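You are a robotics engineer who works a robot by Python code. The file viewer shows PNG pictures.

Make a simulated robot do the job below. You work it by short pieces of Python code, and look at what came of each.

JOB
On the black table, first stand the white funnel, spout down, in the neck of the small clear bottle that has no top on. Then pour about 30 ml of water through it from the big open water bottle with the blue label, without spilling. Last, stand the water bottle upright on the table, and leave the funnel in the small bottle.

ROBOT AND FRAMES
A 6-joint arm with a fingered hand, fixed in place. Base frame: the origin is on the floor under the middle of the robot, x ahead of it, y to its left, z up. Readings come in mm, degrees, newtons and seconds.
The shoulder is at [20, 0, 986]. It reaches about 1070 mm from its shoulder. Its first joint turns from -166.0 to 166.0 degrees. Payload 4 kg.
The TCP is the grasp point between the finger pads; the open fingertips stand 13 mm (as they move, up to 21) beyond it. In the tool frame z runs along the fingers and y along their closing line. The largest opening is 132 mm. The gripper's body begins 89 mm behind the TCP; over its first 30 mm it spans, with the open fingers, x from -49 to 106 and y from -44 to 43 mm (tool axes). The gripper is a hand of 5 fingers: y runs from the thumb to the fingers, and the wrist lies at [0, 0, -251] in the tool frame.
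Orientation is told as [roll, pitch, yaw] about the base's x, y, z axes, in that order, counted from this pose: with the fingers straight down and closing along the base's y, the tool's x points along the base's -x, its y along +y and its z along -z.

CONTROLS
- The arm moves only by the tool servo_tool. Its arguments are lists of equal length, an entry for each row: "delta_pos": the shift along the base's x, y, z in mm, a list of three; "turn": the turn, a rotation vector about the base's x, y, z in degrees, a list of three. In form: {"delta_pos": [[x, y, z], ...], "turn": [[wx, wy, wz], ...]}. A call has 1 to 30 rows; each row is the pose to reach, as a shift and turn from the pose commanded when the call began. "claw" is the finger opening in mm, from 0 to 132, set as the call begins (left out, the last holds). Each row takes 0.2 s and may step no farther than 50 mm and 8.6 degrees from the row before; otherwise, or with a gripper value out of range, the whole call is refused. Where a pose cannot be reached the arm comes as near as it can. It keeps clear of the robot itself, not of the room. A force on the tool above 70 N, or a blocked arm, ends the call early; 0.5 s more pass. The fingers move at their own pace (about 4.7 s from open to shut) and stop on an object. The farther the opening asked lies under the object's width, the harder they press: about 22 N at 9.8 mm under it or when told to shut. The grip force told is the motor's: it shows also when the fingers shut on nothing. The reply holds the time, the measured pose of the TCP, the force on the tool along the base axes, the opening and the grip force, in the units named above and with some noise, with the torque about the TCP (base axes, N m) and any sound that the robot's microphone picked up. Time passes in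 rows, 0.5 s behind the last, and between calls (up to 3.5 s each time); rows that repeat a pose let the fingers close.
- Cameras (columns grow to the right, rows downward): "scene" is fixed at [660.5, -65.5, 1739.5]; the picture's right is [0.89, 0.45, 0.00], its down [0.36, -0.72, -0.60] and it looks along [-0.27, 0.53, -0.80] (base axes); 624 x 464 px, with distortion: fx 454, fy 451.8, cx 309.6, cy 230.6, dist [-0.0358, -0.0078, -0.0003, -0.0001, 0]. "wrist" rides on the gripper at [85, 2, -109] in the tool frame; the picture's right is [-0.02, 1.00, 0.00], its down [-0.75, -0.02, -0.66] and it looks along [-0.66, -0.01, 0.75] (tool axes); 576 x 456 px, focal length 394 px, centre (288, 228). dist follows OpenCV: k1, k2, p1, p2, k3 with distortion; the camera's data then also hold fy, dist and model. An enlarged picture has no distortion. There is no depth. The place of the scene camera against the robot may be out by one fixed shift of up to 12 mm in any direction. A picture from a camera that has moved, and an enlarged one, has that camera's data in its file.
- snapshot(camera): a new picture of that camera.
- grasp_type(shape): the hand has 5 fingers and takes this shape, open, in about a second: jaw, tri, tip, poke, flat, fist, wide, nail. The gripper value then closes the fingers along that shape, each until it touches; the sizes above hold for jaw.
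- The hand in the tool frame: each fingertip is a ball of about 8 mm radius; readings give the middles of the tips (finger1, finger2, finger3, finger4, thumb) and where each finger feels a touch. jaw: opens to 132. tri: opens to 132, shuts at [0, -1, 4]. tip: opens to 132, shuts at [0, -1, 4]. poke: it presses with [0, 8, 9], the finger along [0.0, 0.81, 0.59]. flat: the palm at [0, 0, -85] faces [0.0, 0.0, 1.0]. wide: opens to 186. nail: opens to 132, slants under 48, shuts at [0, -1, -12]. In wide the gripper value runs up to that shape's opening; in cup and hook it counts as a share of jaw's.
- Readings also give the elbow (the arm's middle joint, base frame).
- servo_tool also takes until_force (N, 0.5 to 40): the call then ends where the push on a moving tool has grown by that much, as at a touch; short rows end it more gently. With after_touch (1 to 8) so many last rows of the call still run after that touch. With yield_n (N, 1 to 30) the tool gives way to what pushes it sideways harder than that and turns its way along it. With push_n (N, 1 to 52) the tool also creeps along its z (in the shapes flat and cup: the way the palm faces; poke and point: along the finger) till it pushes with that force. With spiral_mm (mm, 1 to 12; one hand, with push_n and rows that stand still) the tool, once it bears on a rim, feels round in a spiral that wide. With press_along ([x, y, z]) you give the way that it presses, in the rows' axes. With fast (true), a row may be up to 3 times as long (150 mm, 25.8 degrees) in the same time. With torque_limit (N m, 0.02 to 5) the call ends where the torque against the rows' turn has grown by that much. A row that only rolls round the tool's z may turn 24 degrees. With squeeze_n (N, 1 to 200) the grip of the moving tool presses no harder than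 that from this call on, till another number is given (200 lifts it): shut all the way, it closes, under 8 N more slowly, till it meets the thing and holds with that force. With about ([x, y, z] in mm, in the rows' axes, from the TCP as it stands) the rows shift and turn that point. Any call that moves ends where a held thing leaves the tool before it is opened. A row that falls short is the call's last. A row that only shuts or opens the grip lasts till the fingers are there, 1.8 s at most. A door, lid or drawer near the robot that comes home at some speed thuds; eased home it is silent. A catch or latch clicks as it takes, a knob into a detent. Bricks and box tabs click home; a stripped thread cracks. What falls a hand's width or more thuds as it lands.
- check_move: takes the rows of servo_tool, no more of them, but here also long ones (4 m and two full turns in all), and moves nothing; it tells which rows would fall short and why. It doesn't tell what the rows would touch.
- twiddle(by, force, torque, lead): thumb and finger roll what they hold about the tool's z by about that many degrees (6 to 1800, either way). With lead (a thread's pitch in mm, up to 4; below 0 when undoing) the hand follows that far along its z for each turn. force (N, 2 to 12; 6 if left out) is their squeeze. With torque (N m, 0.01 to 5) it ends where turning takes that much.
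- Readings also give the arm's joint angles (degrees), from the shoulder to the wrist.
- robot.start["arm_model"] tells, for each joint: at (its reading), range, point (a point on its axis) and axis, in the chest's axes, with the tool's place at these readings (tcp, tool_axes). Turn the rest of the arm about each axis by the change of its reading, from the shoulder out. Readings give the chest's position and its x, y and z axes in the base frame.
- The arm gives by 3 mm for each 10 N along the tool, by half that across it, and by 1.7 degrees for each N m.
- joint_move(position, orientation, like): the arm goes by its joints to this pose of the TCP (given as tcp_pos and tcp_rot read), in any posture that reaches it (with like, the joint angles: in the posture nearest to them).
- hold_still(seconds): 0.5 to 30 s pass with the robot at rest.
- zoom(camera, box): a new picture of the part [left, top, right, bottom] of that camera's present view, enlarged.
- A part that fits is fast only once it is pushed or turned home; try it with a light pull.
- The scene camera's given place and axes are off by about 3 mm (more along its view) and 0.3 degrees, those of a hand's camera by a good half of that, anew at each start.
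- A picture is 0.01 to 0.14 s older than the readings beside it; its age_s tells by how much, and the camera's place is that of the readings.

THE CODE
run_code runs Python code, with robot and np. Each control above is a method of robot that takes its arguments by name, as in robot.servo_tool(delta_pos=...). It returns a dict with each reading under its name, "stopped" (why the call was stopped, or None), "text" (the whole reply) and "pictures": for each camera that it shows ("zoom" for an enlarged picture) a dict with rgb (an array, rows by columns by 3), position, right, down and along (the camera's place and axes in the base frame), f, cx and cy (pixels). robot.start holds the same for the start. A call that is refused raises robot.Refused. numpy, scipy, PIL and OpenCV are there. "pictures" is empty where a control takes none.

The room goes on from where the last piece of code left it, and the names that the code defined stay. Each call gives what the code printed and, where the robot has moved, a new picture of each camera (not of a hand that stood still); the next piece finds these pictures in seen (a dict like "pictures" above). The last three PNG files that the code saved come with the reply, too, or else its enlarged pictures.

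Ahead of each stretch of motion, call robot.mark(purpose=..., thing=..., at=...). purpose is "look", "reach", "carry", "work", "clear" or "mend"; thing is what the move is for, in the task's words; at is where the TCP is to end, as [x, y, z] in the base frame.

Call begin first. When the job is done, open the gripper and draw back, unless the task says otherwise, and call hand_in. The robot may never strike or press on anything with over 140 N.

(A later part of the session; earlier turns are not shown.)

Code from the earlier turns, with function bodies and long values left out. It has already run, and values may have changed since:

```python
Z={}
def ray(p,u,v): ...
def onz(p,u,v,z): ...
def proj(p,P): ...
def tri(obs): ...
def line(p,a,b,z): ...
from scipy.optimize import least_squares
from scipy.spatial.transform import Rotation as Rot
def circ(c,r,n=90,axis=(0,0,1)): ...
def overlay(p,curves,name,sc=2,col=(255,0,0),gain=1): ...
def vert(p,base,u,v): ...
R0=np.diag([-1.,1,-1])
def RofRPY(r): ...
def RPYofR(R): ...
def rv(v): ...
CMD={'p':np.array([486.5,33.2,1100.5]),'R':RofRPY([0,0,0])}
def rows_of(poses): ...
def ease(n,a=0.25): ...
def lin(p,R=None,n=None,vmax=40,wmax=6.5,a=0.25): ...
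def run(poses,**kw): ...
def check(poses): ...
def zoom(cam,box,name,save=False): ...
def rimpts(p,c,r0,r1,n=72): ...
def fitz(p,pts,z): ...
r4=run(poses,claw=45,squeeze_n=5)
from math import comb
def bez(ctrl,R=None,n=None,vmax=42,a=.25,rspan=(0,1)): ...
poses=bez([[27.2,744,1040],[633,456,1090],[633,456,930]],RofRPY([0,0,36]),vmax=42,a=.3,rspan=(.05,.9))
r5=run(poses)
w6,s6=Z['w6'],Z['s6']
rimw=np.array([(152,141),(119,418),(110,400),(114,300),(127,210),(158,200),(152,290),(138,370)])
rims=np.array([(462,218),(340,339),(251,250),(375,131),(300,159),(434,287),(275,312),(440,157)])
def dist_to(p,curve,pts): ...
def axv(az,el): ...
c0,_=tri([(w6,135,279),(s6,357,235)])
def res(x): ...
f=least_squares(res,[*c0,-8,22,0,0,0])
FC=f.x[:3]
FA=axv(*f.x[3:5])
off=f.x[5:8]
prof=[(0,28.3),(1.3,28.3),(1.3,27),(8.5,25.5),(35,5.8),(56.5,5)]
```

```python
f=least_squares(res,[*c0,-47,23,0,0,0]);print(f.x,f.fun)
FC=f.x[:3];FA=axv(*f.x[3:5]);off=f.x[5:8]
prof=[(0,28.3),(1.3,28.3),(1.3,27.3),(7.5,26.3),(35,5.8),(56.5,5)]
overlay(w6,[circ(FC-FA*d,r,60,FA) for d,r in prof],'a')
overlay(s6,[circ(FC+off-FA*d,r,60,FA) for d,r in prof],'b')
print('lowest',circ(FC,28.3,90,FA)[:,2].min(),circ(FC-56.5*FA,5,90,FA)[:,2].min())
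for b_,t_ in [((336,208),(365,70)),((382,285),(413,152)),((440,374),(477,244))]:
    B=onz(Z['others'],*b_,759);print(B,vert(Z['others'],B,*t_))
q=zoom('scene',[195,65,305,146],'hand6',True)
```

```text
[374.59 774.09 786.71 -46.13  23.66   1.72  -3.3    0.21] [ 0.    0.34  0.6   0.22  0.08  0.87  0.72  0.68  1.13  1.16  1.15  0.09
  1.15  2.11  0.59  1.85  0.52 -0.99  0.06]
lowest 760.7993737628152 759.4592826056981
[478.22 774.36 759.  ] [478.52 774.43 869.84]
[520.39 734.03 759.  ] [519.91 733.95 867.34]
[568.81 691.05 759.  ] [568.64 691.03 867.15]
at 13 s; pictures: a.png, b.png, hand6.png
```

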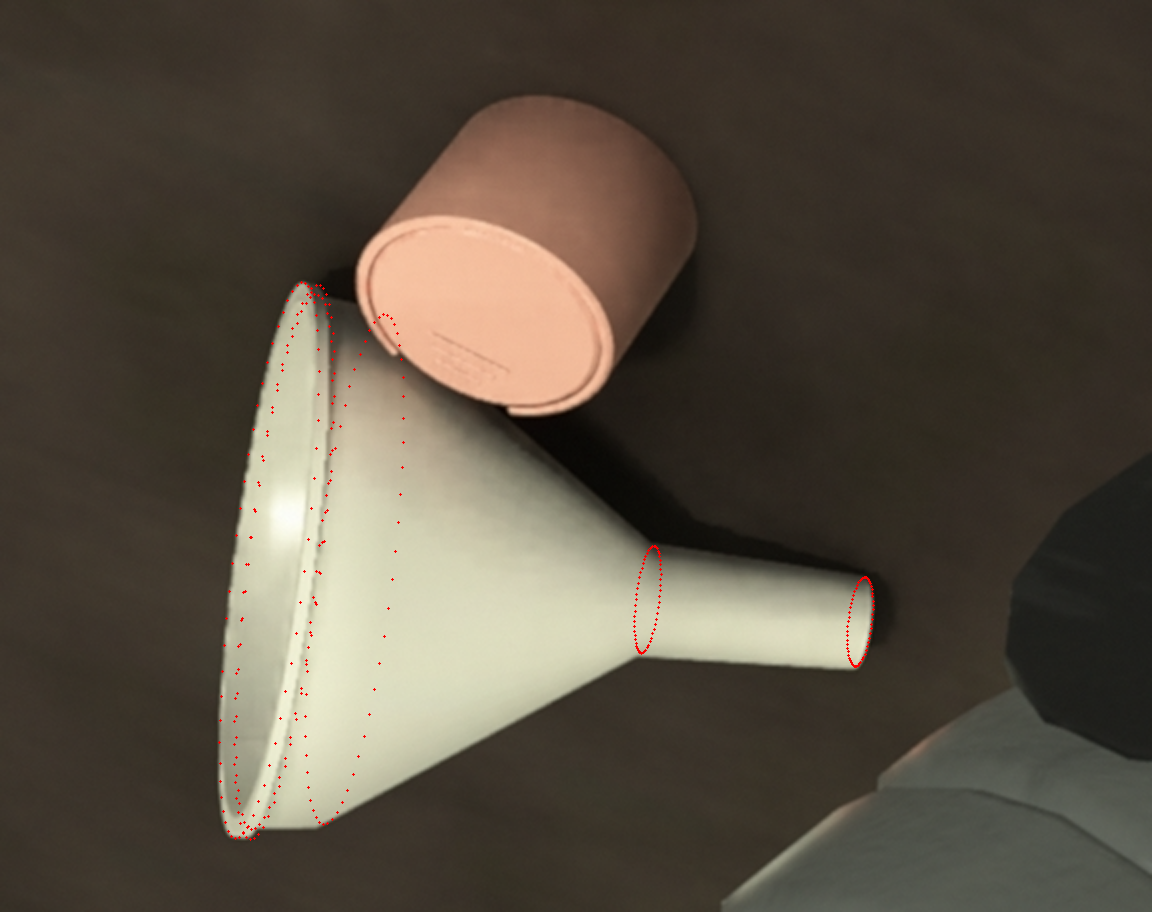

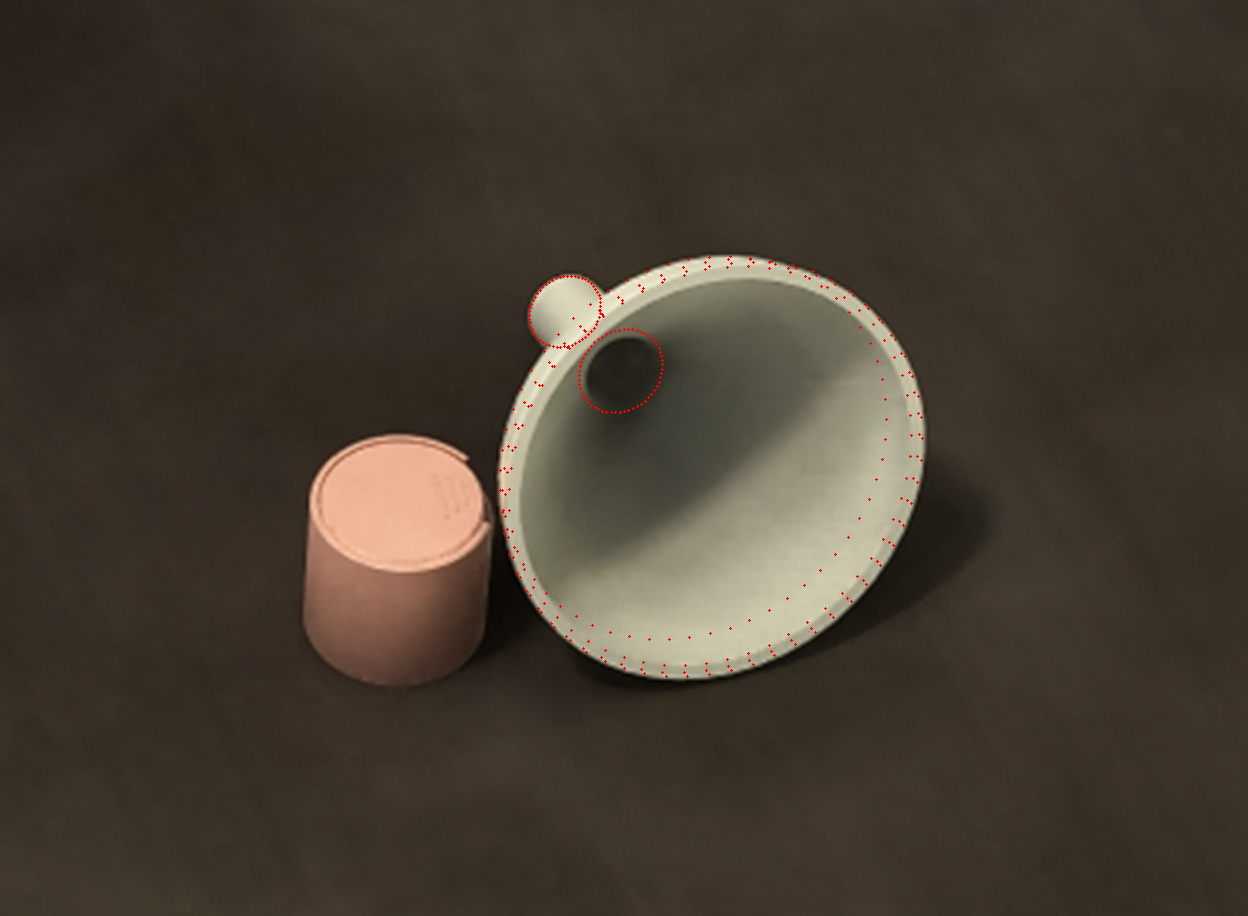

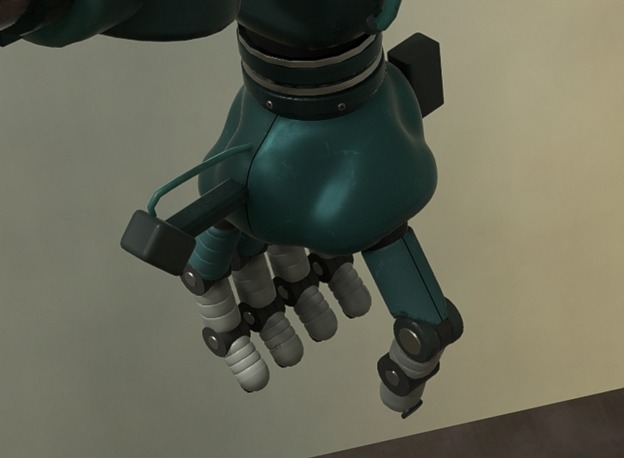

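```python
AM=robot.start['arm_model'];IDX=[0,1,3,4,5,6]
AT=np.array(AM['at'])[IDX];RG=np.array(AM['range'])[IDX];PT=np.array(AM['point'])[IDX]+[0,0,986];AX=np.array(AM['axis'])[IDX]
AX=AX/np.linalg.norm(AX,axis=1)[:,None]
def fk(q,pts=False):
    R=np.eye(3);t=np.zeros(3);P=[]
    for i in range(6):
        P.append(R@PT[i]+t)
        Ri=rv(AX[i]*(q[i]-AT[i]));t=t+R@(PT[i]-Ri@PT[i]);R=R@Ri
    p=R@(np.array(AM['tcp'])+[0,0,986])+t
    return (p,R@R0,np.array(P)) if pts else (p,R@R0)
def ik(p,R,q0=None):
    q0=np.array([-np.degrees(np.arctan2(p[1],p[0]-20)),50,70,0,20,-85]) if q0 is None else np.clip(q0,RG[:,0]+.01,RG[:,1]-.01)
    def r(q):
        a,B=fk(q);return np.r_[a-p,Rot.from_matrix(B@R.T).as_rotvec()*300]
    f=least_squares(r,q0,bounds=(RG[:,0],RG[:,1]));return f.x,np.linalg.norm(f.fun)
print(fk(np.array(r5['joint angles'])[IDX])[0],r5['tcp_pos'])
FA=axv(-46.1,22.9);FC=np.array([374.6,774.1,786.3])
HA=np.radians(36.6)
def pinch(psi,beta,depth=15,FC=FC,FA=FA,tilt=0):
    e0=np.array([0,0,1.])-FA*FA[2];e0/=np.linalg.norm(e0)
    e=rv(FA*psi)@e0
    n=e*np.cos(HA)-FA*np.sin(HA);w=-FA*np.cos(HA)-e*np.sin(HA)
    r=26.3-(depth-7.5)*np.tan(HA)
    P=FC-FA*depth+e*r-n*.6
    T=rv(np.cross(n,w)*tilt);n=T@n;w=T@w
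    z=rv(n*beta)@w;R=np.c_[np.cross(n,z),n,z]
    return P-R@np.array([0,-.5,4]),R
np.set_printoptions(precision=2,linewidth=160)
for psi in (-20,0,20,40):
    for beta in (-30,-15,0,15):
        p,R=pinch(psi,beta);q,e=ik(p,R);print(psi,beta,p,R[:,2],q.round(),round(e,1))
```

```text
[125.37 696.05 952.49] [125.2, 697.1, 953.1]
-20 -30 [365.13 792.43 801.86] [-0.06  0.48 -0.88] [-60.  65.  52. -22.  38. -37.] 0.0
-20 -15 [366.08 792.87 801.89] [-0.29  0.37 -0.88] [-55.  78.  24. -50.  55. -14.] 25.6
-20 0 [366.94 793.42 801.68] [-0.51  0.23 -0.83] [-52.  77.  27. -61.  53.  -8.] 82.5
-20 15 [367.67 794.02 801.24] [-0.69  0.08 -0.72] [-51.  78.  29. -72.  50.  -1.] 139.8
0 -30 [359.26 787.15 802.49] [ 0.06  0.66 -0.75] [-60.  58.  73. -16.   9. -57.] 0.0
0 -15 [360.1  787.68 802.84] [-0.15  0.53 -0.83] [-57.  65.  53. -31.  34. -49.] 0.0
0 0 [360.89 788.34 802.96] [-0.35  0.37 -0.86] [-54.  78.  25. -55.  53. -27.] 31.4
0 15 [361.59 789.11 802.84] [-0.53  0.17 -0.83] [-53.  77.  28. -62.  55. -23.] 91.4
20 -30 [354.31 781.27 800.6 ] [ 0.11  0.82 -0.56] [-59.  57.  85. -20. -15. -75.] 0.0
20 -15 [354.96 781.79 801.24] [-0.06  0.69 -0.72] [-57.  59.  72. -25.  10. -72.] 0.0
20 0 [355.59 782.49 801.68] [-0.21  0.52 -0.83] [-55.  67.  49. -36.  37. -62.] 0.0
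20 15 [356.17 783.34 801.89] [-0.36  0.31 -0.88] [-54.  77.  26. -55.  56. -43.] 37.5
40 -30 [350.86 775.5  796.41] [ 0.09  0.94 -0.34] [ -56.   62.   90.  -33.  -34. -100.] 0.0
40 -15 [351.27 775.92 797.28] [-0.01  0.83 -0.55] [-56.  59.  83. -29. -11. -94.] 0.0
40 0 [351.68 776.57 797.99] [-0.11  0.67 -0.73] [-56.  60.  70. -29.  14. -88.] 0.0
40 15 [352.05 777.39 798.5 ] [-0.21  0.46 -0.86] [-56.  68.  47. -35.  42. -77.] 0.0
at 13 s; pictures: none, as the robot has not moved
```

```python
SN=np.array([632,456,842.5]);BB=np.array([540,418,760.])
def place_pose(az,depth=16,top=31):
    e=np.array([np.cos(np.radians(az)),np.sin(np.radians(az)),0]);a=np.array([0,0,1.])
    n=e*np.cos(HA)-a*np.sin(HA);w=-a*np.cos(HA)-e*np.sin(HA)
    r=26.3-(depth-7.5)*np.tan(HA);P=SN+a*(top-depth)+e*r;R=np.c_[np.cross(n,w),n,w]
    return P-R@np.array([0,0,4]),R
for az in (110,120,130,140,150,160):
    p,R=place_pose(az);q,e=ik(p,R);q2,e2=ik(p+[0,0,70],R,q)
    print(az,p,q.round(),round(e,1),q2.round(),round(e2,1),'cam',(p+R@[90,0,-109]-BB).round(),'f1',(p+R@[40,100,-25]-BB).round())
pg,Rg=pinch(30,-3,16)
print(pg,Rg,ik(pg,Rg),ik(pg-55*Rg[:,2],Rg))
p,R=place_pose(135)
check([(pg-55*Rg[:,2],Rg),(pg,Rg),(pg+[0,0,60],Rg),(p+[0,0,80],R),(p,R)]);
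```

```text
110 [624.35 477.02 860.71] [ -54.   70.   36.   80.   58. -134.] 76.3 [ -55.   65.   37.   84.   58. -140.] 89.6 cam [-22.  89. 188.] f1 [ 14. 135.  61.]
120 [620.81 475.37 860.71] [ -55.   71.   34.   80.   56. -143.] 52.4 [ -56.   66.   35.   84.   55. -148.] 65.2 cam [-30.  69. 188.] f1 [ -1. 120.  61.]
130 [617.62 473.14 860.71] [ -56.   71.   33.   79.   54. -150.] 27.2 [ -56.   66.   34.   83.   54. -156.] 39.7 cam [-33.  47. 188.] f1 [-14. 102.  61.]
140 [614.86 470.38 860.71] [ -56.   72.   32.   78.   53. -157.] 1.2 [ -56.   66.   33.   81.   53. -163.] 13.6 cam [-33.  25. 188.] f1 [-24.  83.  61.]
150 [612.63 467.19 860.71] [ -55.   59.   61.   53.   42. -138.] 0.0 [ -55.   56.   54.   61.   47. -149.] 0.0 cam [-29.   4. 188.] f1 [-30.  62.  61.]
160 [610.98 463.65 860.71] [ -54.   53.   73.   43.   33. -137.] 0.0 [ -54.   49.   69.   48.   39. -144.] 0.0 cam [-21. -17. 188.] f1 [-32.  41.  61.]
[353.13 780.08 799.03] [[-0.5  -0.86 -0.13]
 [-0.71  0.31  0.63]
 [-0.5   0.41 -0.76]] (array([-56.16,  61.55,  65.47, -29.43,  19.7 , -78.06]), np.float64(2.983421906466404e-13)) (array([-53.94,  55.15,  72.66, -30.64,  19.69, -79.73]), np.float64(2.531103582159302e-13))
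would fall short: row 4, 5 (row 4: the arm can't take that pose from this posture; short by 103.0 mm and 19.0 degrees; no clear posture reaches the last pose from here; it does with the tool turned by [14.0, 1.0, 6.0] degrees about the base axes)
fingertips at the last pose, as now bent (base frame): [[577.0, 461.0, 838.0], [593.0, 477.0, 837.0], [610.0, 494.0, 838.0], [626.0, 510.0, 838.0], [636.0, 451.0, 877.0]]
at 13 s; pictures: scene, wrist
```

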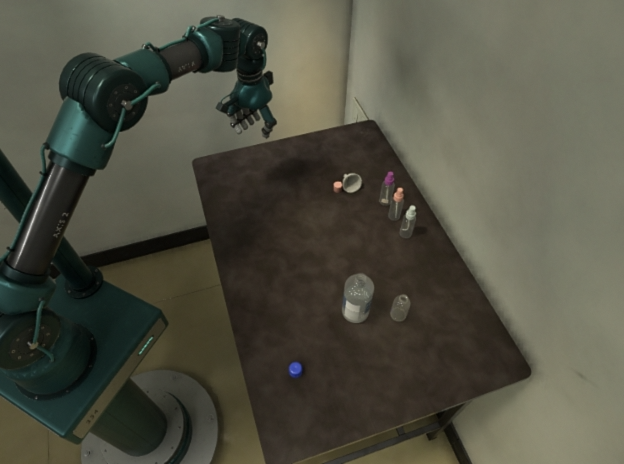

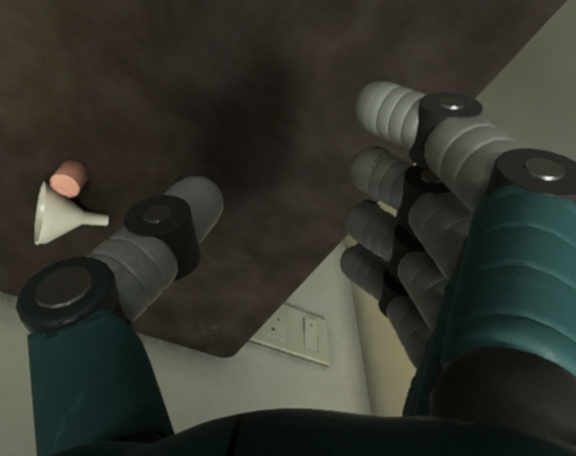

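```python
robot.mark(purpose="mend",thing="white funnel",at=[353,780,799])
r6=robot.grasp_type(shape='tip');print(r6['text'])
q=zoom('scene',[185,60,305,150],'hand7',True)
```

```text
clock: 13.7
tcp_pos: [125.4, 697.0, 953.1]
tcp_rot: [0.1, 0.0, 76.9]
wrist_force: [-0.4, -0.3, -0.2]
torque: [-0.02, -0.01, 0.04]
grip_width: 130.9
grasp_force: 0.0
shape: tip
fingertips: [[35.0, 99.4, -7.7], [10.9, 70.0, 6.2], [-11.9, 73.1, 5.9], [-35.2, 99.0, -8.0], [-0.5, -71.5, 4.5]]
joint angles: [-81.3, 45.3, 0.0, 62.8, -0.4, 71.8, -85.2]
elbow: [73.4, 348.9, 1275.9]
chest position: [-0.8, -0.1, 986.6]
chest axes: [[1.0, 0.0, 0.0], [0.0, 1.0, 0.0], [0.0, 0.0, 1.0]]
at 14 s; pictures: scene, wrist, hand7.png
```

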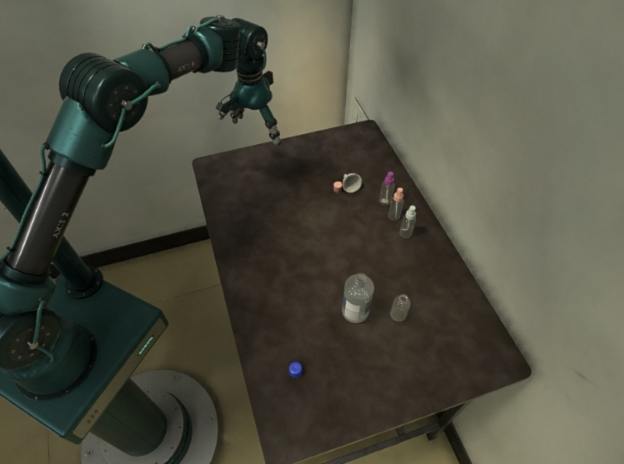

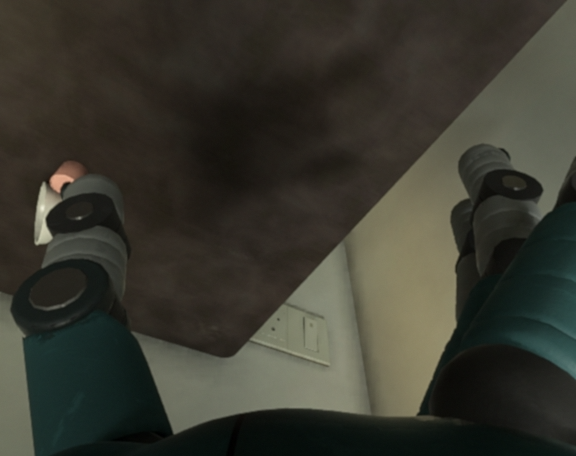

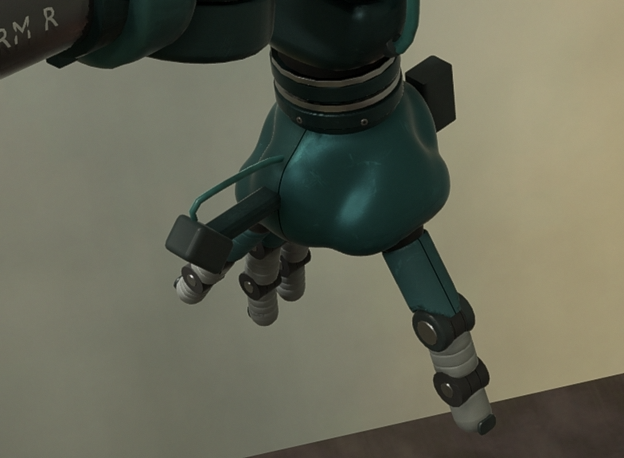

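```python
pg,Rg=pinch(34,-2,14.5,tilt=-5.7);pg=pg-Rg[:,1]*1.2
print(pg,Rg,ik(pg,Rg))
for t in [[35,99,-8],[-35,99,-8],[12,20,5],[-12,20,5],[0,-22,3],[106,0,-89]]: print(t,pg+Rg@t)
pre=pg-55*Rg[:,2]
poses=bez([[260,700,950],pre-50*Rg[:,2],pre],Rg,n=19,a=.3,rspan=(0,.9))
robot.mark(purpose="mend",thing="white funnel",at=pg.round().tolist())
r7=run(poses,claw=26,squeeze_n=10)
W7=robot.snapshot(camera='wrist')['pictures']['wrist']
p=zoom('wrist',[150,30,430,252],'w7')
overlay(p,[circ(FC-FA*d,r,60,FA) for d,r in prof],'a')
q=zoom('scene',[300,130,400,203],'s7',True)
```

```text
[354.09 777.44 799.06] [[-0.45 -0.87 -0.21]
 [-0.71  0.21  0.67]
 [-0.54  0.46 -0.71]] (array([-53.51,  63.43,  64.26, -36.79,  17.75, -81.09]), np.float64(5.261834067538337e-13))
[35, 99, -8] [254.18 767.8  830.9 ]
[-35, 99, -8] [285.97 817.4  868.71]
[12, 20, 5] [330.28 776.46 798.15]
[-12, 20, 5] [341.18 793.47 811.11]
[0, -22, 3] [372.51 774.9  786.91]
[106, 0, -89] [324.7  642.31 804.78]
clock: 17.9
tcp_pos: [364.9, 740.2, 837.1]
tcp_rot: [32.6, -32.5, 57.4]
wrist_force: [0.3, 0.3, 0.3]
torque: [0.01, -0.03, 0.02]
grip_width: 25.7
grasp_force: 0.0
shape: tip
fingertips: [[35.3, 99.1, -9.5], [11.9, 20.4, 4.9], [-12.0, 21.0, 5.3], [-34.8, 98.0, -8.0], [-0.6, -22.4, 2.6]]
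joint angles: [-50.9, 57.3, 0.0, 71.5, -38.1, 18.2, -83.1]
elbow: [272.4, 314.7, 1199.0]
joints allow a turn about the tool's z of: [250.0, -80.0]
chest position: [-0.8, -0.1, 986.6]
chest axes: [[1.0, 0.0, 0.0], [0.0, 1.0, 0.0], [0.0, 0.0, 1.0]]
CMD [365.68 740.35 837.98] [ 32.77 -32.69  57.34]
at 18 s; pictures: scene, wrist, a.png, s7.png
```

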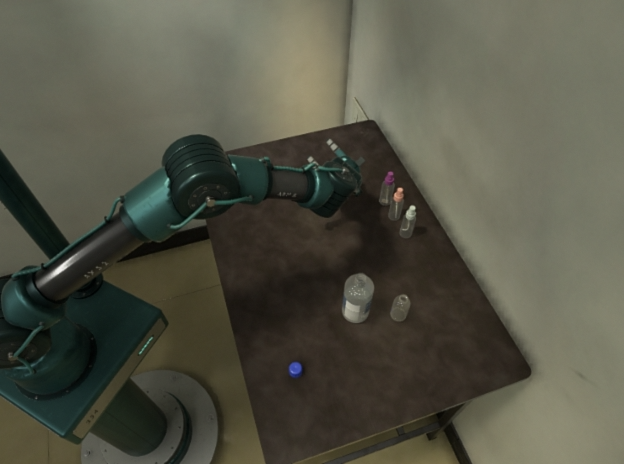

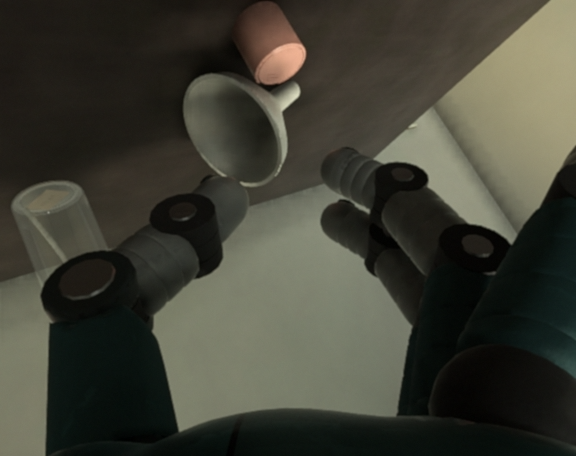

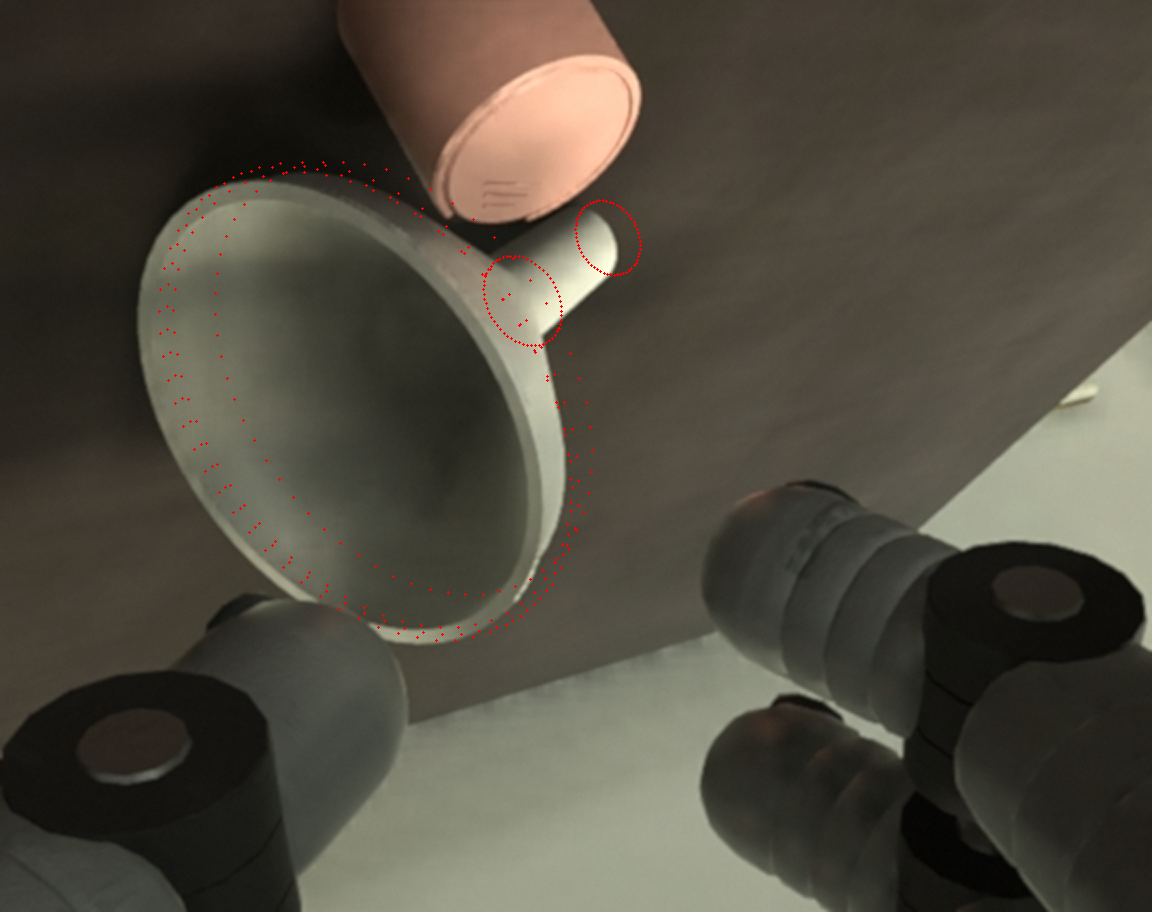

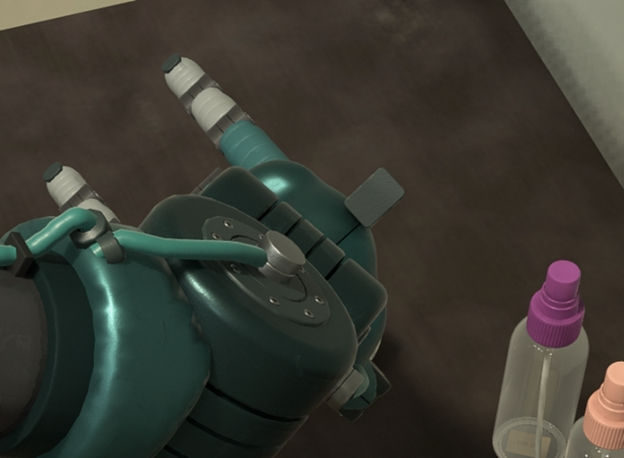

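```python
def fitrim(p,pts,c0,a0,tip=None,r=28.3):
    a0=np.array(a0,float);u=np.cross(a0,p['along']);u/=np.linalg.norm(u);v=np.cross(a0,u)
    def A(x): a=a0+u*x[3]+v*x[4];return a/np.linalg.norm(a)
    def rs(x):
        e=dist_to(p,circ(x[:3],r,200,A(x)),pts)
        if tip is not None: e=np.r_[e,dist_to(p,circ(x[:3]-56.5*A(x),5,100,A(x)),tip)]
        return e
    f=least_squares(rs,[*c0,0,0],x_scale=[1,1,1,.02,.02]);return f.x[:3],A(f.x),f.fun
R4=RofRPY(r4['tcp_rot']);p4=np.array(r4['tcp_pos'])
c,a,e=fitrim(Z['w4f'],np.array([(136,195),(427,195),(284,78),(280,310),(403,260),(160,256)]),p4+[0,2,-3],[0,0,1],tip=np.array([(285,53)]))
print('apparent in tool',(c-p4)@R4,a@R4,e)
pts7=np.array([(138,325),(255,180),(545,500),(420,644),(283,596),(170,452),(518,598),(166,222),(450,283)])/2-.25
c7,a7,e=fitrim(Z['w7'],pts7,FC+[2,-1,0],FA,tip=np.array([(617,255),(586,209)])/2-.25)
print(c7,a7,FC,FA,e)
R7=RofRPY(r7['tcp_rot']);print((c7-FC)@R7)
```

```text
apparent in tool [-1.81 -1.38  1.21] [-0.01 -0.02 -1.  ] [0.48 0.5  0.22 0.6  0.08 0.01 0.4 ]
[377.73 775.04 785.17] [ 0.64 -0.66  0.39] [374.6 774.1 786.3] [ 0.64 -0.66  0.39] [0.65 0.25 0.39 1.09 1.78 0.05 0.4  0.03 0.07 0.28 0.42]
[-1.48 -3.02  0.78]
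at 18 s; pictures: none, as the robot has not moved
```

```python
BIAS=np.array([-1.5,-1.7,-1.3])
FC2=c7-R7@BIAS
pg,Rg=pinch(34,-2,14.5,FC=FC2,FA=FA,tilt=-5.7);pg=pg-Rg[:,1]*1.2
robot.mark(purpose="mend",thing="white funnel",at=pg.round().tolist())
r8=run(lin(pg+[0.7,0.2,0.7],Rg,n=7,a=.4),claw=20)
p=zoom('wrist',[130,80,450,333],'w8')
R8=RofRPY(r8['tcp_rot'])
overlay(p,[circ(FC2+R8@BIAS-FA*d,r,60,FA) for d,r in prof],'a',gain=1.3)
```

```text
clock: 19.7
tcp_pos: [356.2, 776.8, 797.1]
tcp_rot: [32.5, -32.4, 57.4]
wrist_force: [0.0, -0.5, 0.1]
torque: [0.02, -0.02, 0.02]
grip_width: 19.3
grasp_force: 0.2
shape: tip
fingertips: [[35.0, 102.6, -11.6], [12.3, 18.6, 5.2], [-11.9, 17.8, 5.6], [-34.8, 99.6, -10.3], [0.3, -19.8, 3.2]]
joint angles: [-53.5, 63.6, 0.0, 63.9, -36.7, 18.2, -80.9]
elbow: [272.2, 340.9, 1154.9]
joints allow a turn about the tool's z of: [250.0, -90.0]
chest position: [-0.8, -0.1, 986.6]
chest axes: [[1.0, 0.0, 0.0], [0.0, 1.0, 0.0], [0.0, 0.0, 1.0]]
CMD [355.5  778.75 797.67] [ 32.77 -32.69  57.34]
at 20 s; pictures: scene, wrist, a.png
```

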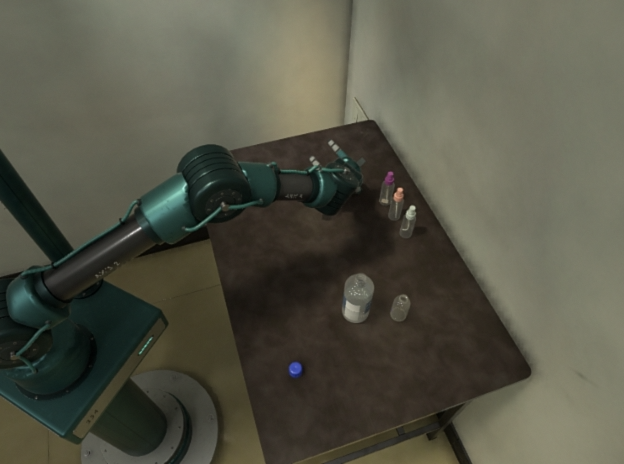

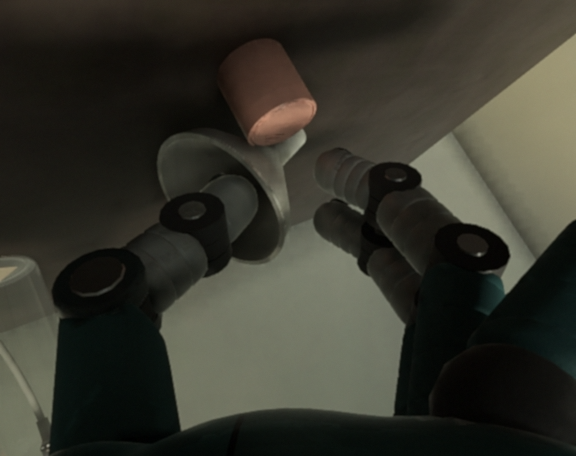

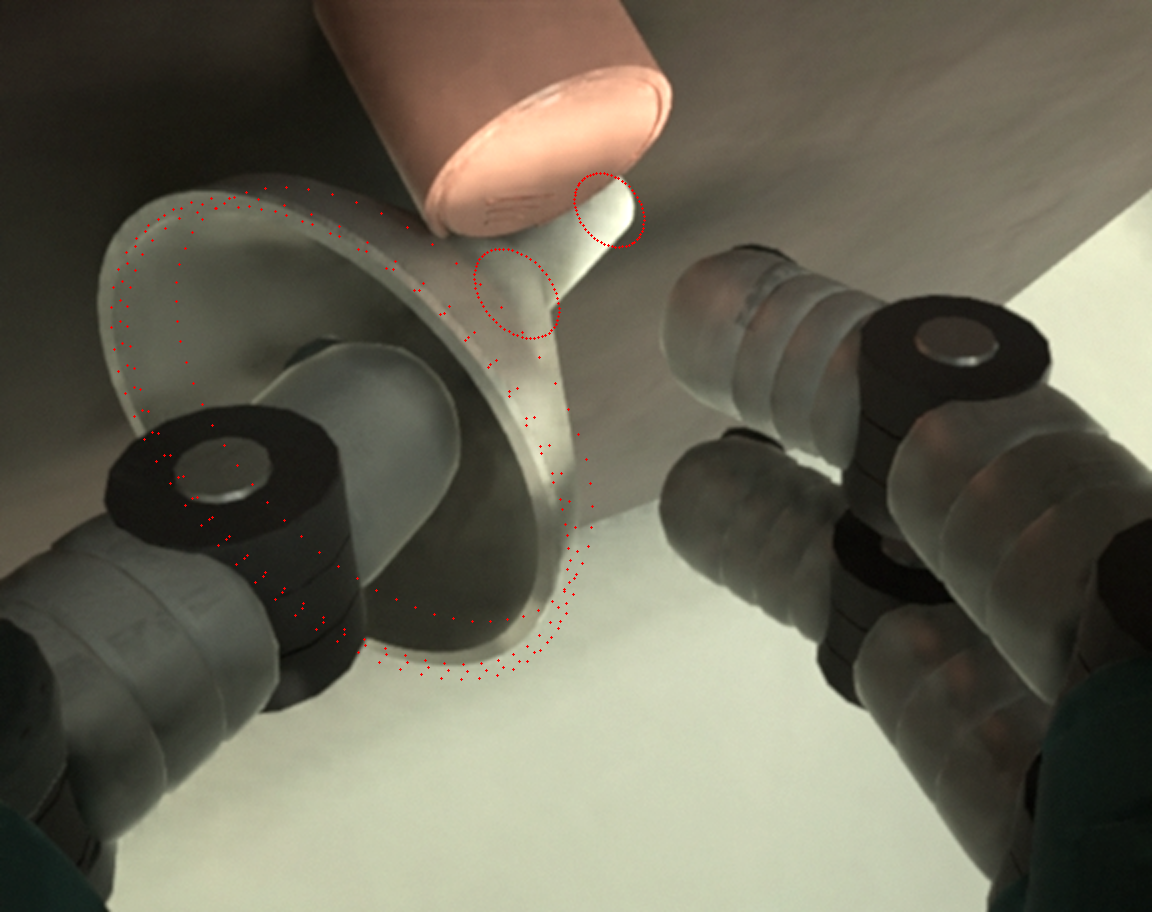

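```python
robot.mark(purpose="mend",thing="white funnel",at=pg.round().tolist())
r9=run([(CMD['p'],CMD['R'])]*5,claw=0,squeeze_n=10)
p=zoom('wrist',[130,80,450,333],'w9')
R9=RofRPY(r9['tcp_rot'])
overlay(p,[circ(FC2+R9@BIAS-FA*d,r,60,FA) for d,r in prof[:1]+prof[-1:]],'a',gain=1.3)
```

```text
clock: 21.8
tcp_pos: [356.1, 776.7, 797.1]
tcp_rot: [32.5, -32.6, 57.5]
wrist_force: [-0.1, -0.4, 0.3]
mean force: [0.08, 0.07, 0.0]
torque: [0.0, -0.02, -0.01]
grip_width: 0.0
grasp_force: 9.3
shape: tip
fingertips: [[35.5, 83.4, 1.2], [12.2, 5.7, 4.4], [-11.7, 4.7, 5.0], [-35.1, 81.2, 3.0], [0.3, -8.7, 2.3]]
touch: [-, [10.3, -1.4, 4.0], [-9.3, -0.3, 3.7], -, [-0.9, -0.2, 2.9]]
joint angles: [-53.5, 63.6, 0.0, 63.9, -36.7, 18.2, -81.0]
elbow: [272.2, 340.9, 1154.9]
joints allow a turn about the tool's z of: [250.0, -90.0]
chest position: [-0.8, -0.1, 986.6]
chest axes: [[1.0, 0.0, 0.0], [0.0, 1.0, 0.0], [0.0, 0.0, 1.0]]
CMD [355.5  778.75 797.67] [ 32.77 -32.69  57.34]
at 22 s; pictures: scene, wrist, a.png
```

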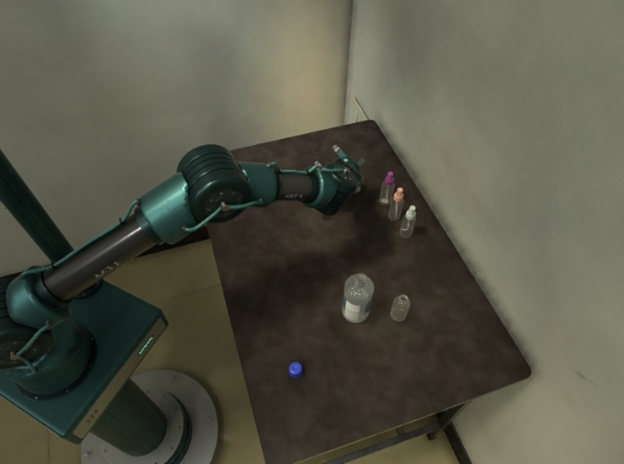

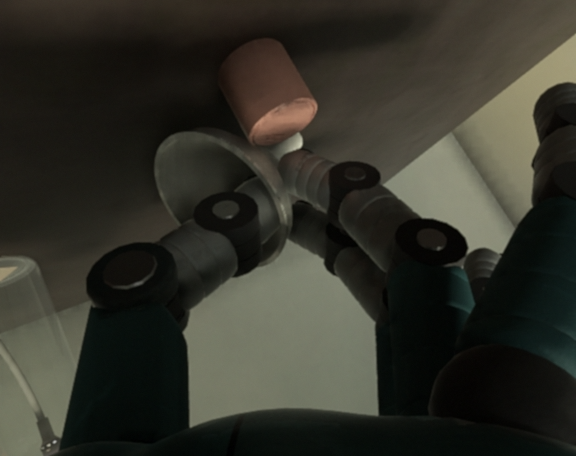

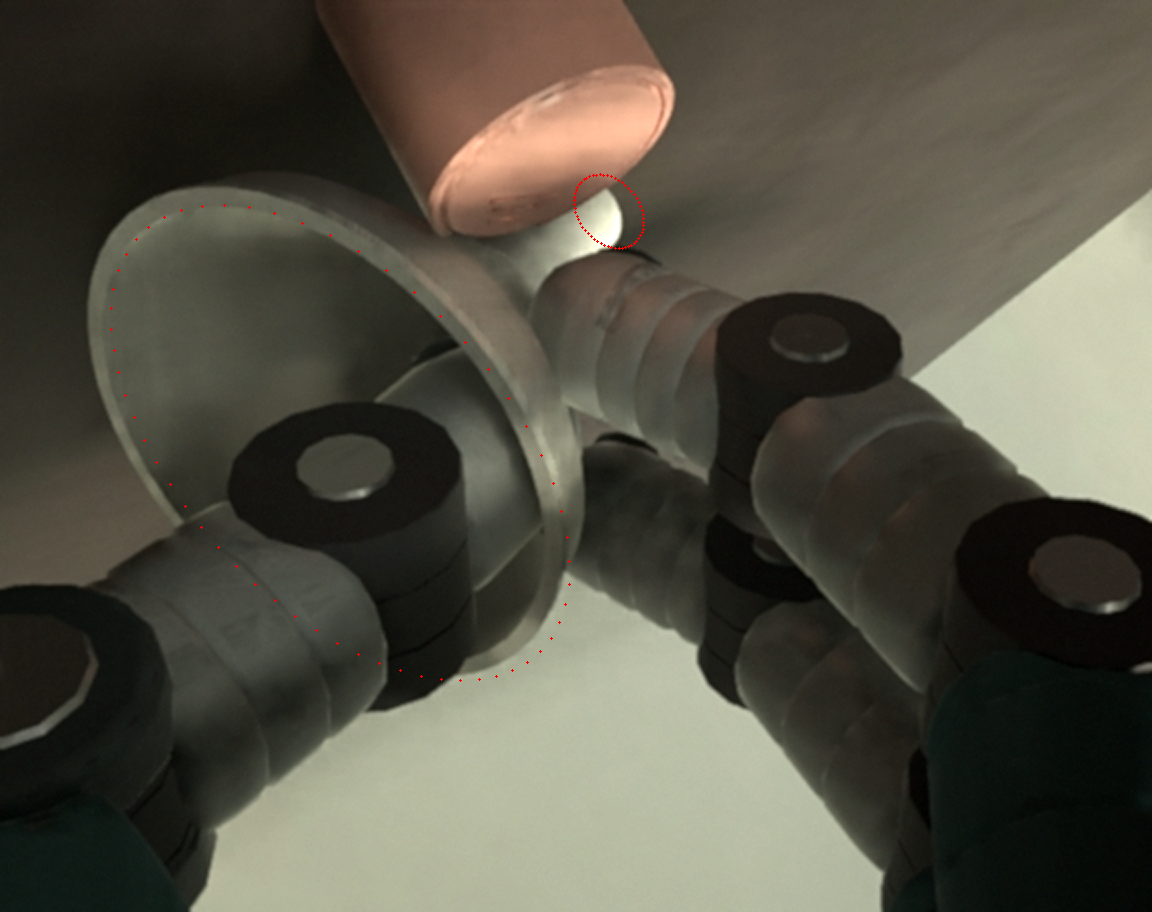

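```python
def intool(p,r,pts,tip,c0,a0):
    R=RofRPY(r['tcp_rot']);t=np.array(r['tcp_pos'])
    c,a,e=fitrim(p,np.array(pts)/2-.25,t+R@c0,R@a0,tip=None if tip is None else np.array(tip)/2-.25)
    return (c-t)@R,a@R,e
ct,at,e=intool(Z['w9'],r9,[(88,320),(215,185),(125,440),(178,524),(470,672),(562,580),(120,222),(335,216),(480,345)],[(622,222),(606,189)],(FC2-r9['tcp_pos'])@R9,FA@R9)
print(ct,at,e)
robot.mark(purpose="carry",thing="white funnel",at=[613,466,862])
r10=run(lin(CMD['p']+[6,0,36],n=6,a=.35))
p=zoom('wrist',[130,80,450,333],'w10')
def fun_curves(r,ct,at,pr=None):
    R=RofRPY(r['tcp_rot']);t=np.array(r['tcp_pos'])
    return [circ(t+R@(ct-at*d),rr,60,R@at) for d,rr in (pr or prof[:1]+prof[-1:])]
overlay(p,fun_curves(r10,ct,at),'a',gain=1.3)
```

```text
[  3.76 -23.94  -3.21] [-0.05 -0.53 -0.85] [1.36 3.08 4.42 6.32 4.81 4.77 6.05 3.2  2.43 0.48 8.4 ]
clock: 23.4
tcp_pos: [360.5, 776.6, 833.9]
tcp_rot: [32.6, -32.5, 57.4]
wrist_force: [-0.7, -0.3, 0.5]
torque: [0.02, -0.02, 0.01]
grip_width: 0.0
grasp_force: 10.1
shape: tip
fingertips: [[35.3, 78.0, 2.7], [12.2, 5.7, 4.4], [-11.7, 4.7, 5.0], [-35.2, 78.0, 3.7], [0.3, -8.7, 2.3]]
touch: [-, [9.7, -0.6, 4.6], [-8.6, -0.5, 3.5], -, [-1.0, 0.7, 2.7]]
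joint angles: [-53.0, 61.3, 0.0, 62.7, -37.8, 21.1, -78.9]
elbow: [272.8, 335.6, 1167.6]
joints allow a turn about the tool's z of: [250.0, -90.0]
chest position: [-0.8, -0.1, 986.6]
chest axes: [[1.0, 0.0, 0.0], [0.0, 1.0, 0.0], [0.0, 0.0, 1.0]]
CMD [361.5  778.75 833.67] [ 32.77 -32.69  57.34]
at 23 s; pictures: scene, wrist, a.png
```

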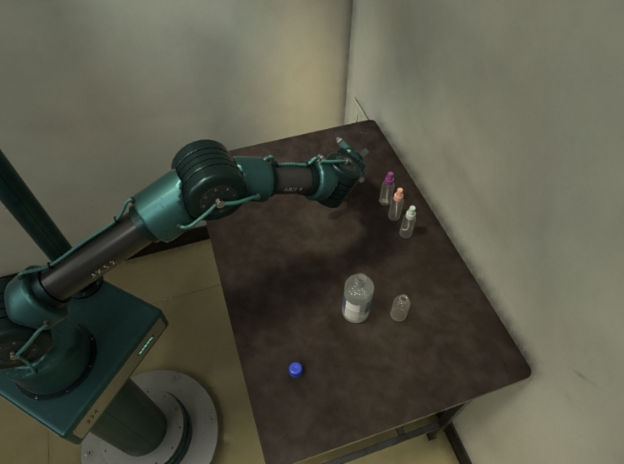

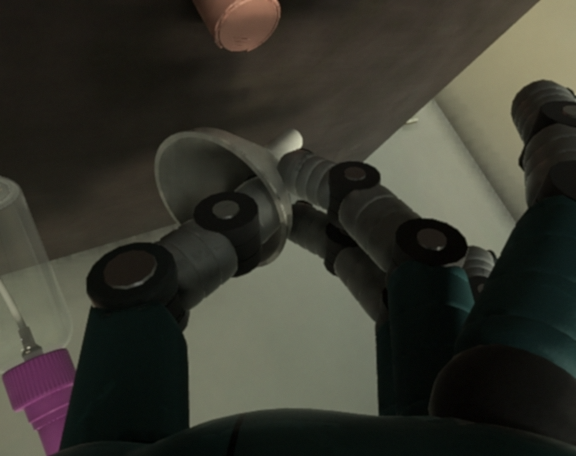

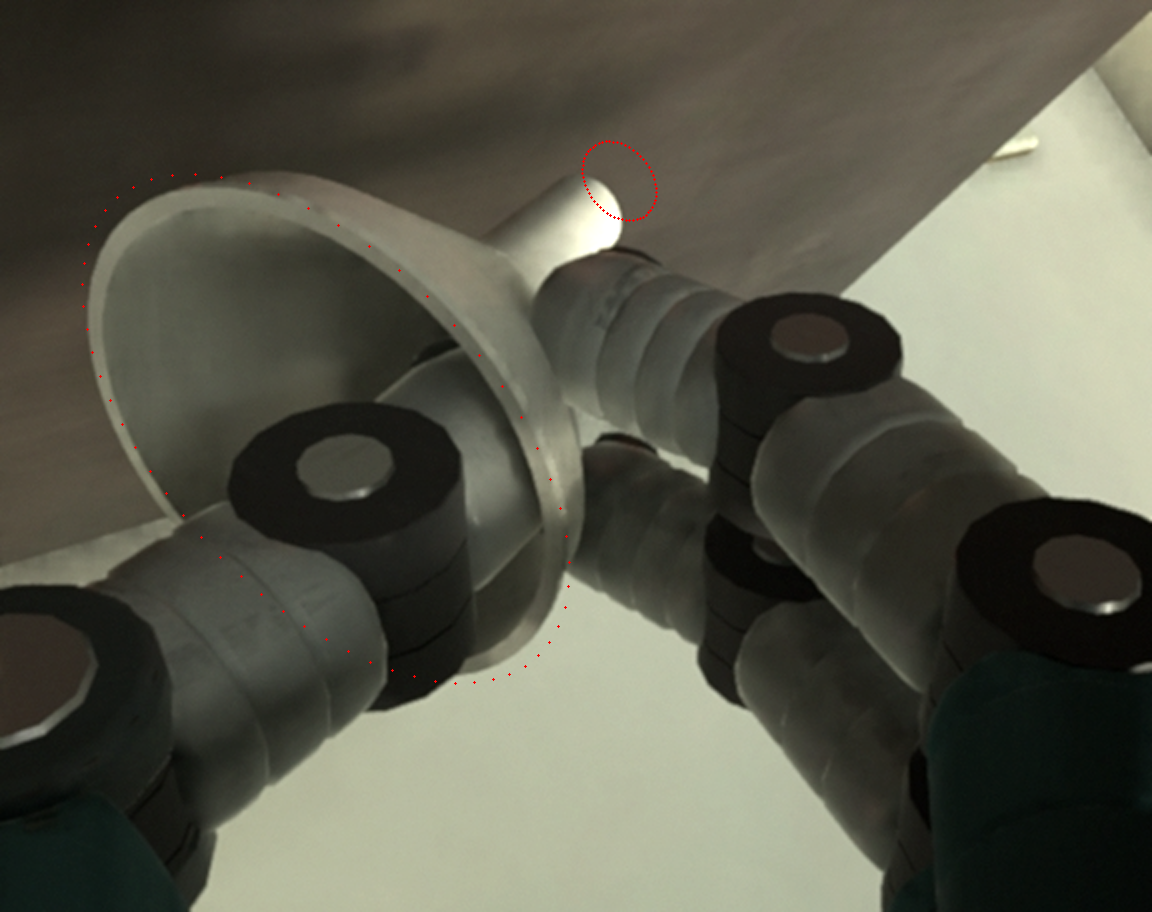

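```python
rim10=[(88,320),(215,185),(125,440),(178,524),(470,672),(562,580),(120,222),(335,216),(480,345)]
ct,at,e=intool(Z['w10'],r10,rim10,None,(FC2-r9['tcp_pos'])@R9,FA@R9);print(ct,at,e)
ct,at,e=intool(Z['w10'],r10,rim10,[(622,222),(606,189),(580,176)],ct,at);print(ct,at,e)
overlay(Z['w10'],fun_curves(r10,ct,at,prof),'a',gain=1.3)
CT=ct-BIAS;ATL=at
def hand_pts(w=0,tipshape=True):
    S=[]
    def cap(a,b,r):
        for t in np.linspace(0,1,6):S.append([*(np.array(a)*(1-t)+np.array(b)*t),r])
    for x in (35,12,-12,-35):
        y=w/2+8
        if tipshape and abs(x)>20:
            cap([x,35,-85],[x,78,3],11);cap([x,35,-85],[x,103,-10],11)
        else:
            cap([x,y,5],[x,y*.6+28,-40],10);cap([x,y*.6+28,-40],[x,35,-85],11)
    y=w/2+10;cap([0,-y,3],[0,-y*.6-28,-40],11);cap([0,-y*.6-28,-40],[0,-35,-85],12)
    for x in (-34,0,34):
        for y in (-29,0,29):
            for z in (-104,-125,-145):S.append([x,y,z,15])
    cap([50,0,-115],[90,0,-113],24);cap([0,0,-160],[0,0,-251],45)
    return np.array(S)
def sd_big(P,B=BB):
    r=np.linalg.norm(P[:,:2]-B[:2],axis=1);z=P[:,2]-B[2]
    def box(R,H): return np.hypot(np.maximum(r-R,0),np.maximum(z-H,0))+np.minimum(np.maximum(r-R,z-H),0)
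    return np.minimum(box(17,120)-15,box(12.5,159))
def clear(p,R,S,sd=sd_big):
    d=sd(p+S[:,:3]@R.T)-S[:,3];k=d.argmin();return round(d[k],1),S[k,:3].round()
def place2(az,top=33,lean=(0,0,0)):
    et=np.array([0,1.,0])-ATL*ATL[1];et/=np.linalg.norm(et)
    e=np.array([np.cos(np.radians(az)),np.sin(np.radians(az)),0]);a=np.array([0,0,1.])
    R=rv(lean)@np.c_[e,a,np.cross(e,a)]@np.c_[et,ATL,np.cross(et,ATL)].T
    return SN+R@ATL*top-R@CT,R
for az in (140,145,150,155,160):
    p,R=place2(az);q,e=ik(p,R);q2,e2=ik(p+[0,0,50],R,q)
    print(az,p,q.round(),round(e,1),q2.round(),round(e2,1),clear(p,R,hand_pts(20)))
```

```text
[ -0.65 -25.18   2.57] [ 0.   -0.48 -0.87] [0.73 0.4  0.59 0.26 0.19 0.37 0.39 1.25 1.02]
[ -0.93 -25.3    2.9 ] [ 0.01 -0.48 -0.87] [1.11 0.39 0.84 0.37 0.46 1.08 0.27 0.91 1.12 0.22 0.54 0.32]
140 [615.03 471.06 867.72] [ -54.   69.   34.   72.   59. -155.] 3.6 [ -54.   64.   35.   74.   60. -158.] 13.6 (np.float64(26.3), array([35., 78.,  3.]))
145 [613.79 469.52 867.72] [ -53.   62.   50.   57.   54. -143.] 0.0 [ -54.   64.   35.   73.   60. -162.] 2.6 (np.float64(18.3), array([35., 78.,  3.]))
150 [612.68 467.88 867.72] [ -52.   58.   58.   49.   50. -139.] 0.0 [ -53.   57.   51.   57.   55. -149.] 0.0 (np.float64(10.1), array([35., 78.,  3.]))
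155 [611.72 466.15 867.72] [ -52.   55.   64.   43.   46. -139.] 0.0 [ -52.   53.   59.   49.   51. -145.] 0.0 (np.float64(1.9), array([35., 78.,  3.]))
160 [610.91 464.34 867.72] [ -51.   53.   69.   39.   42. -139.] 0.0 [ -52.   50.   65.   43.   47. -145.] 0.0 (np.float64(-6.4), array([35., 78.,  3.]))
at 23 s; pictures: a.png
```

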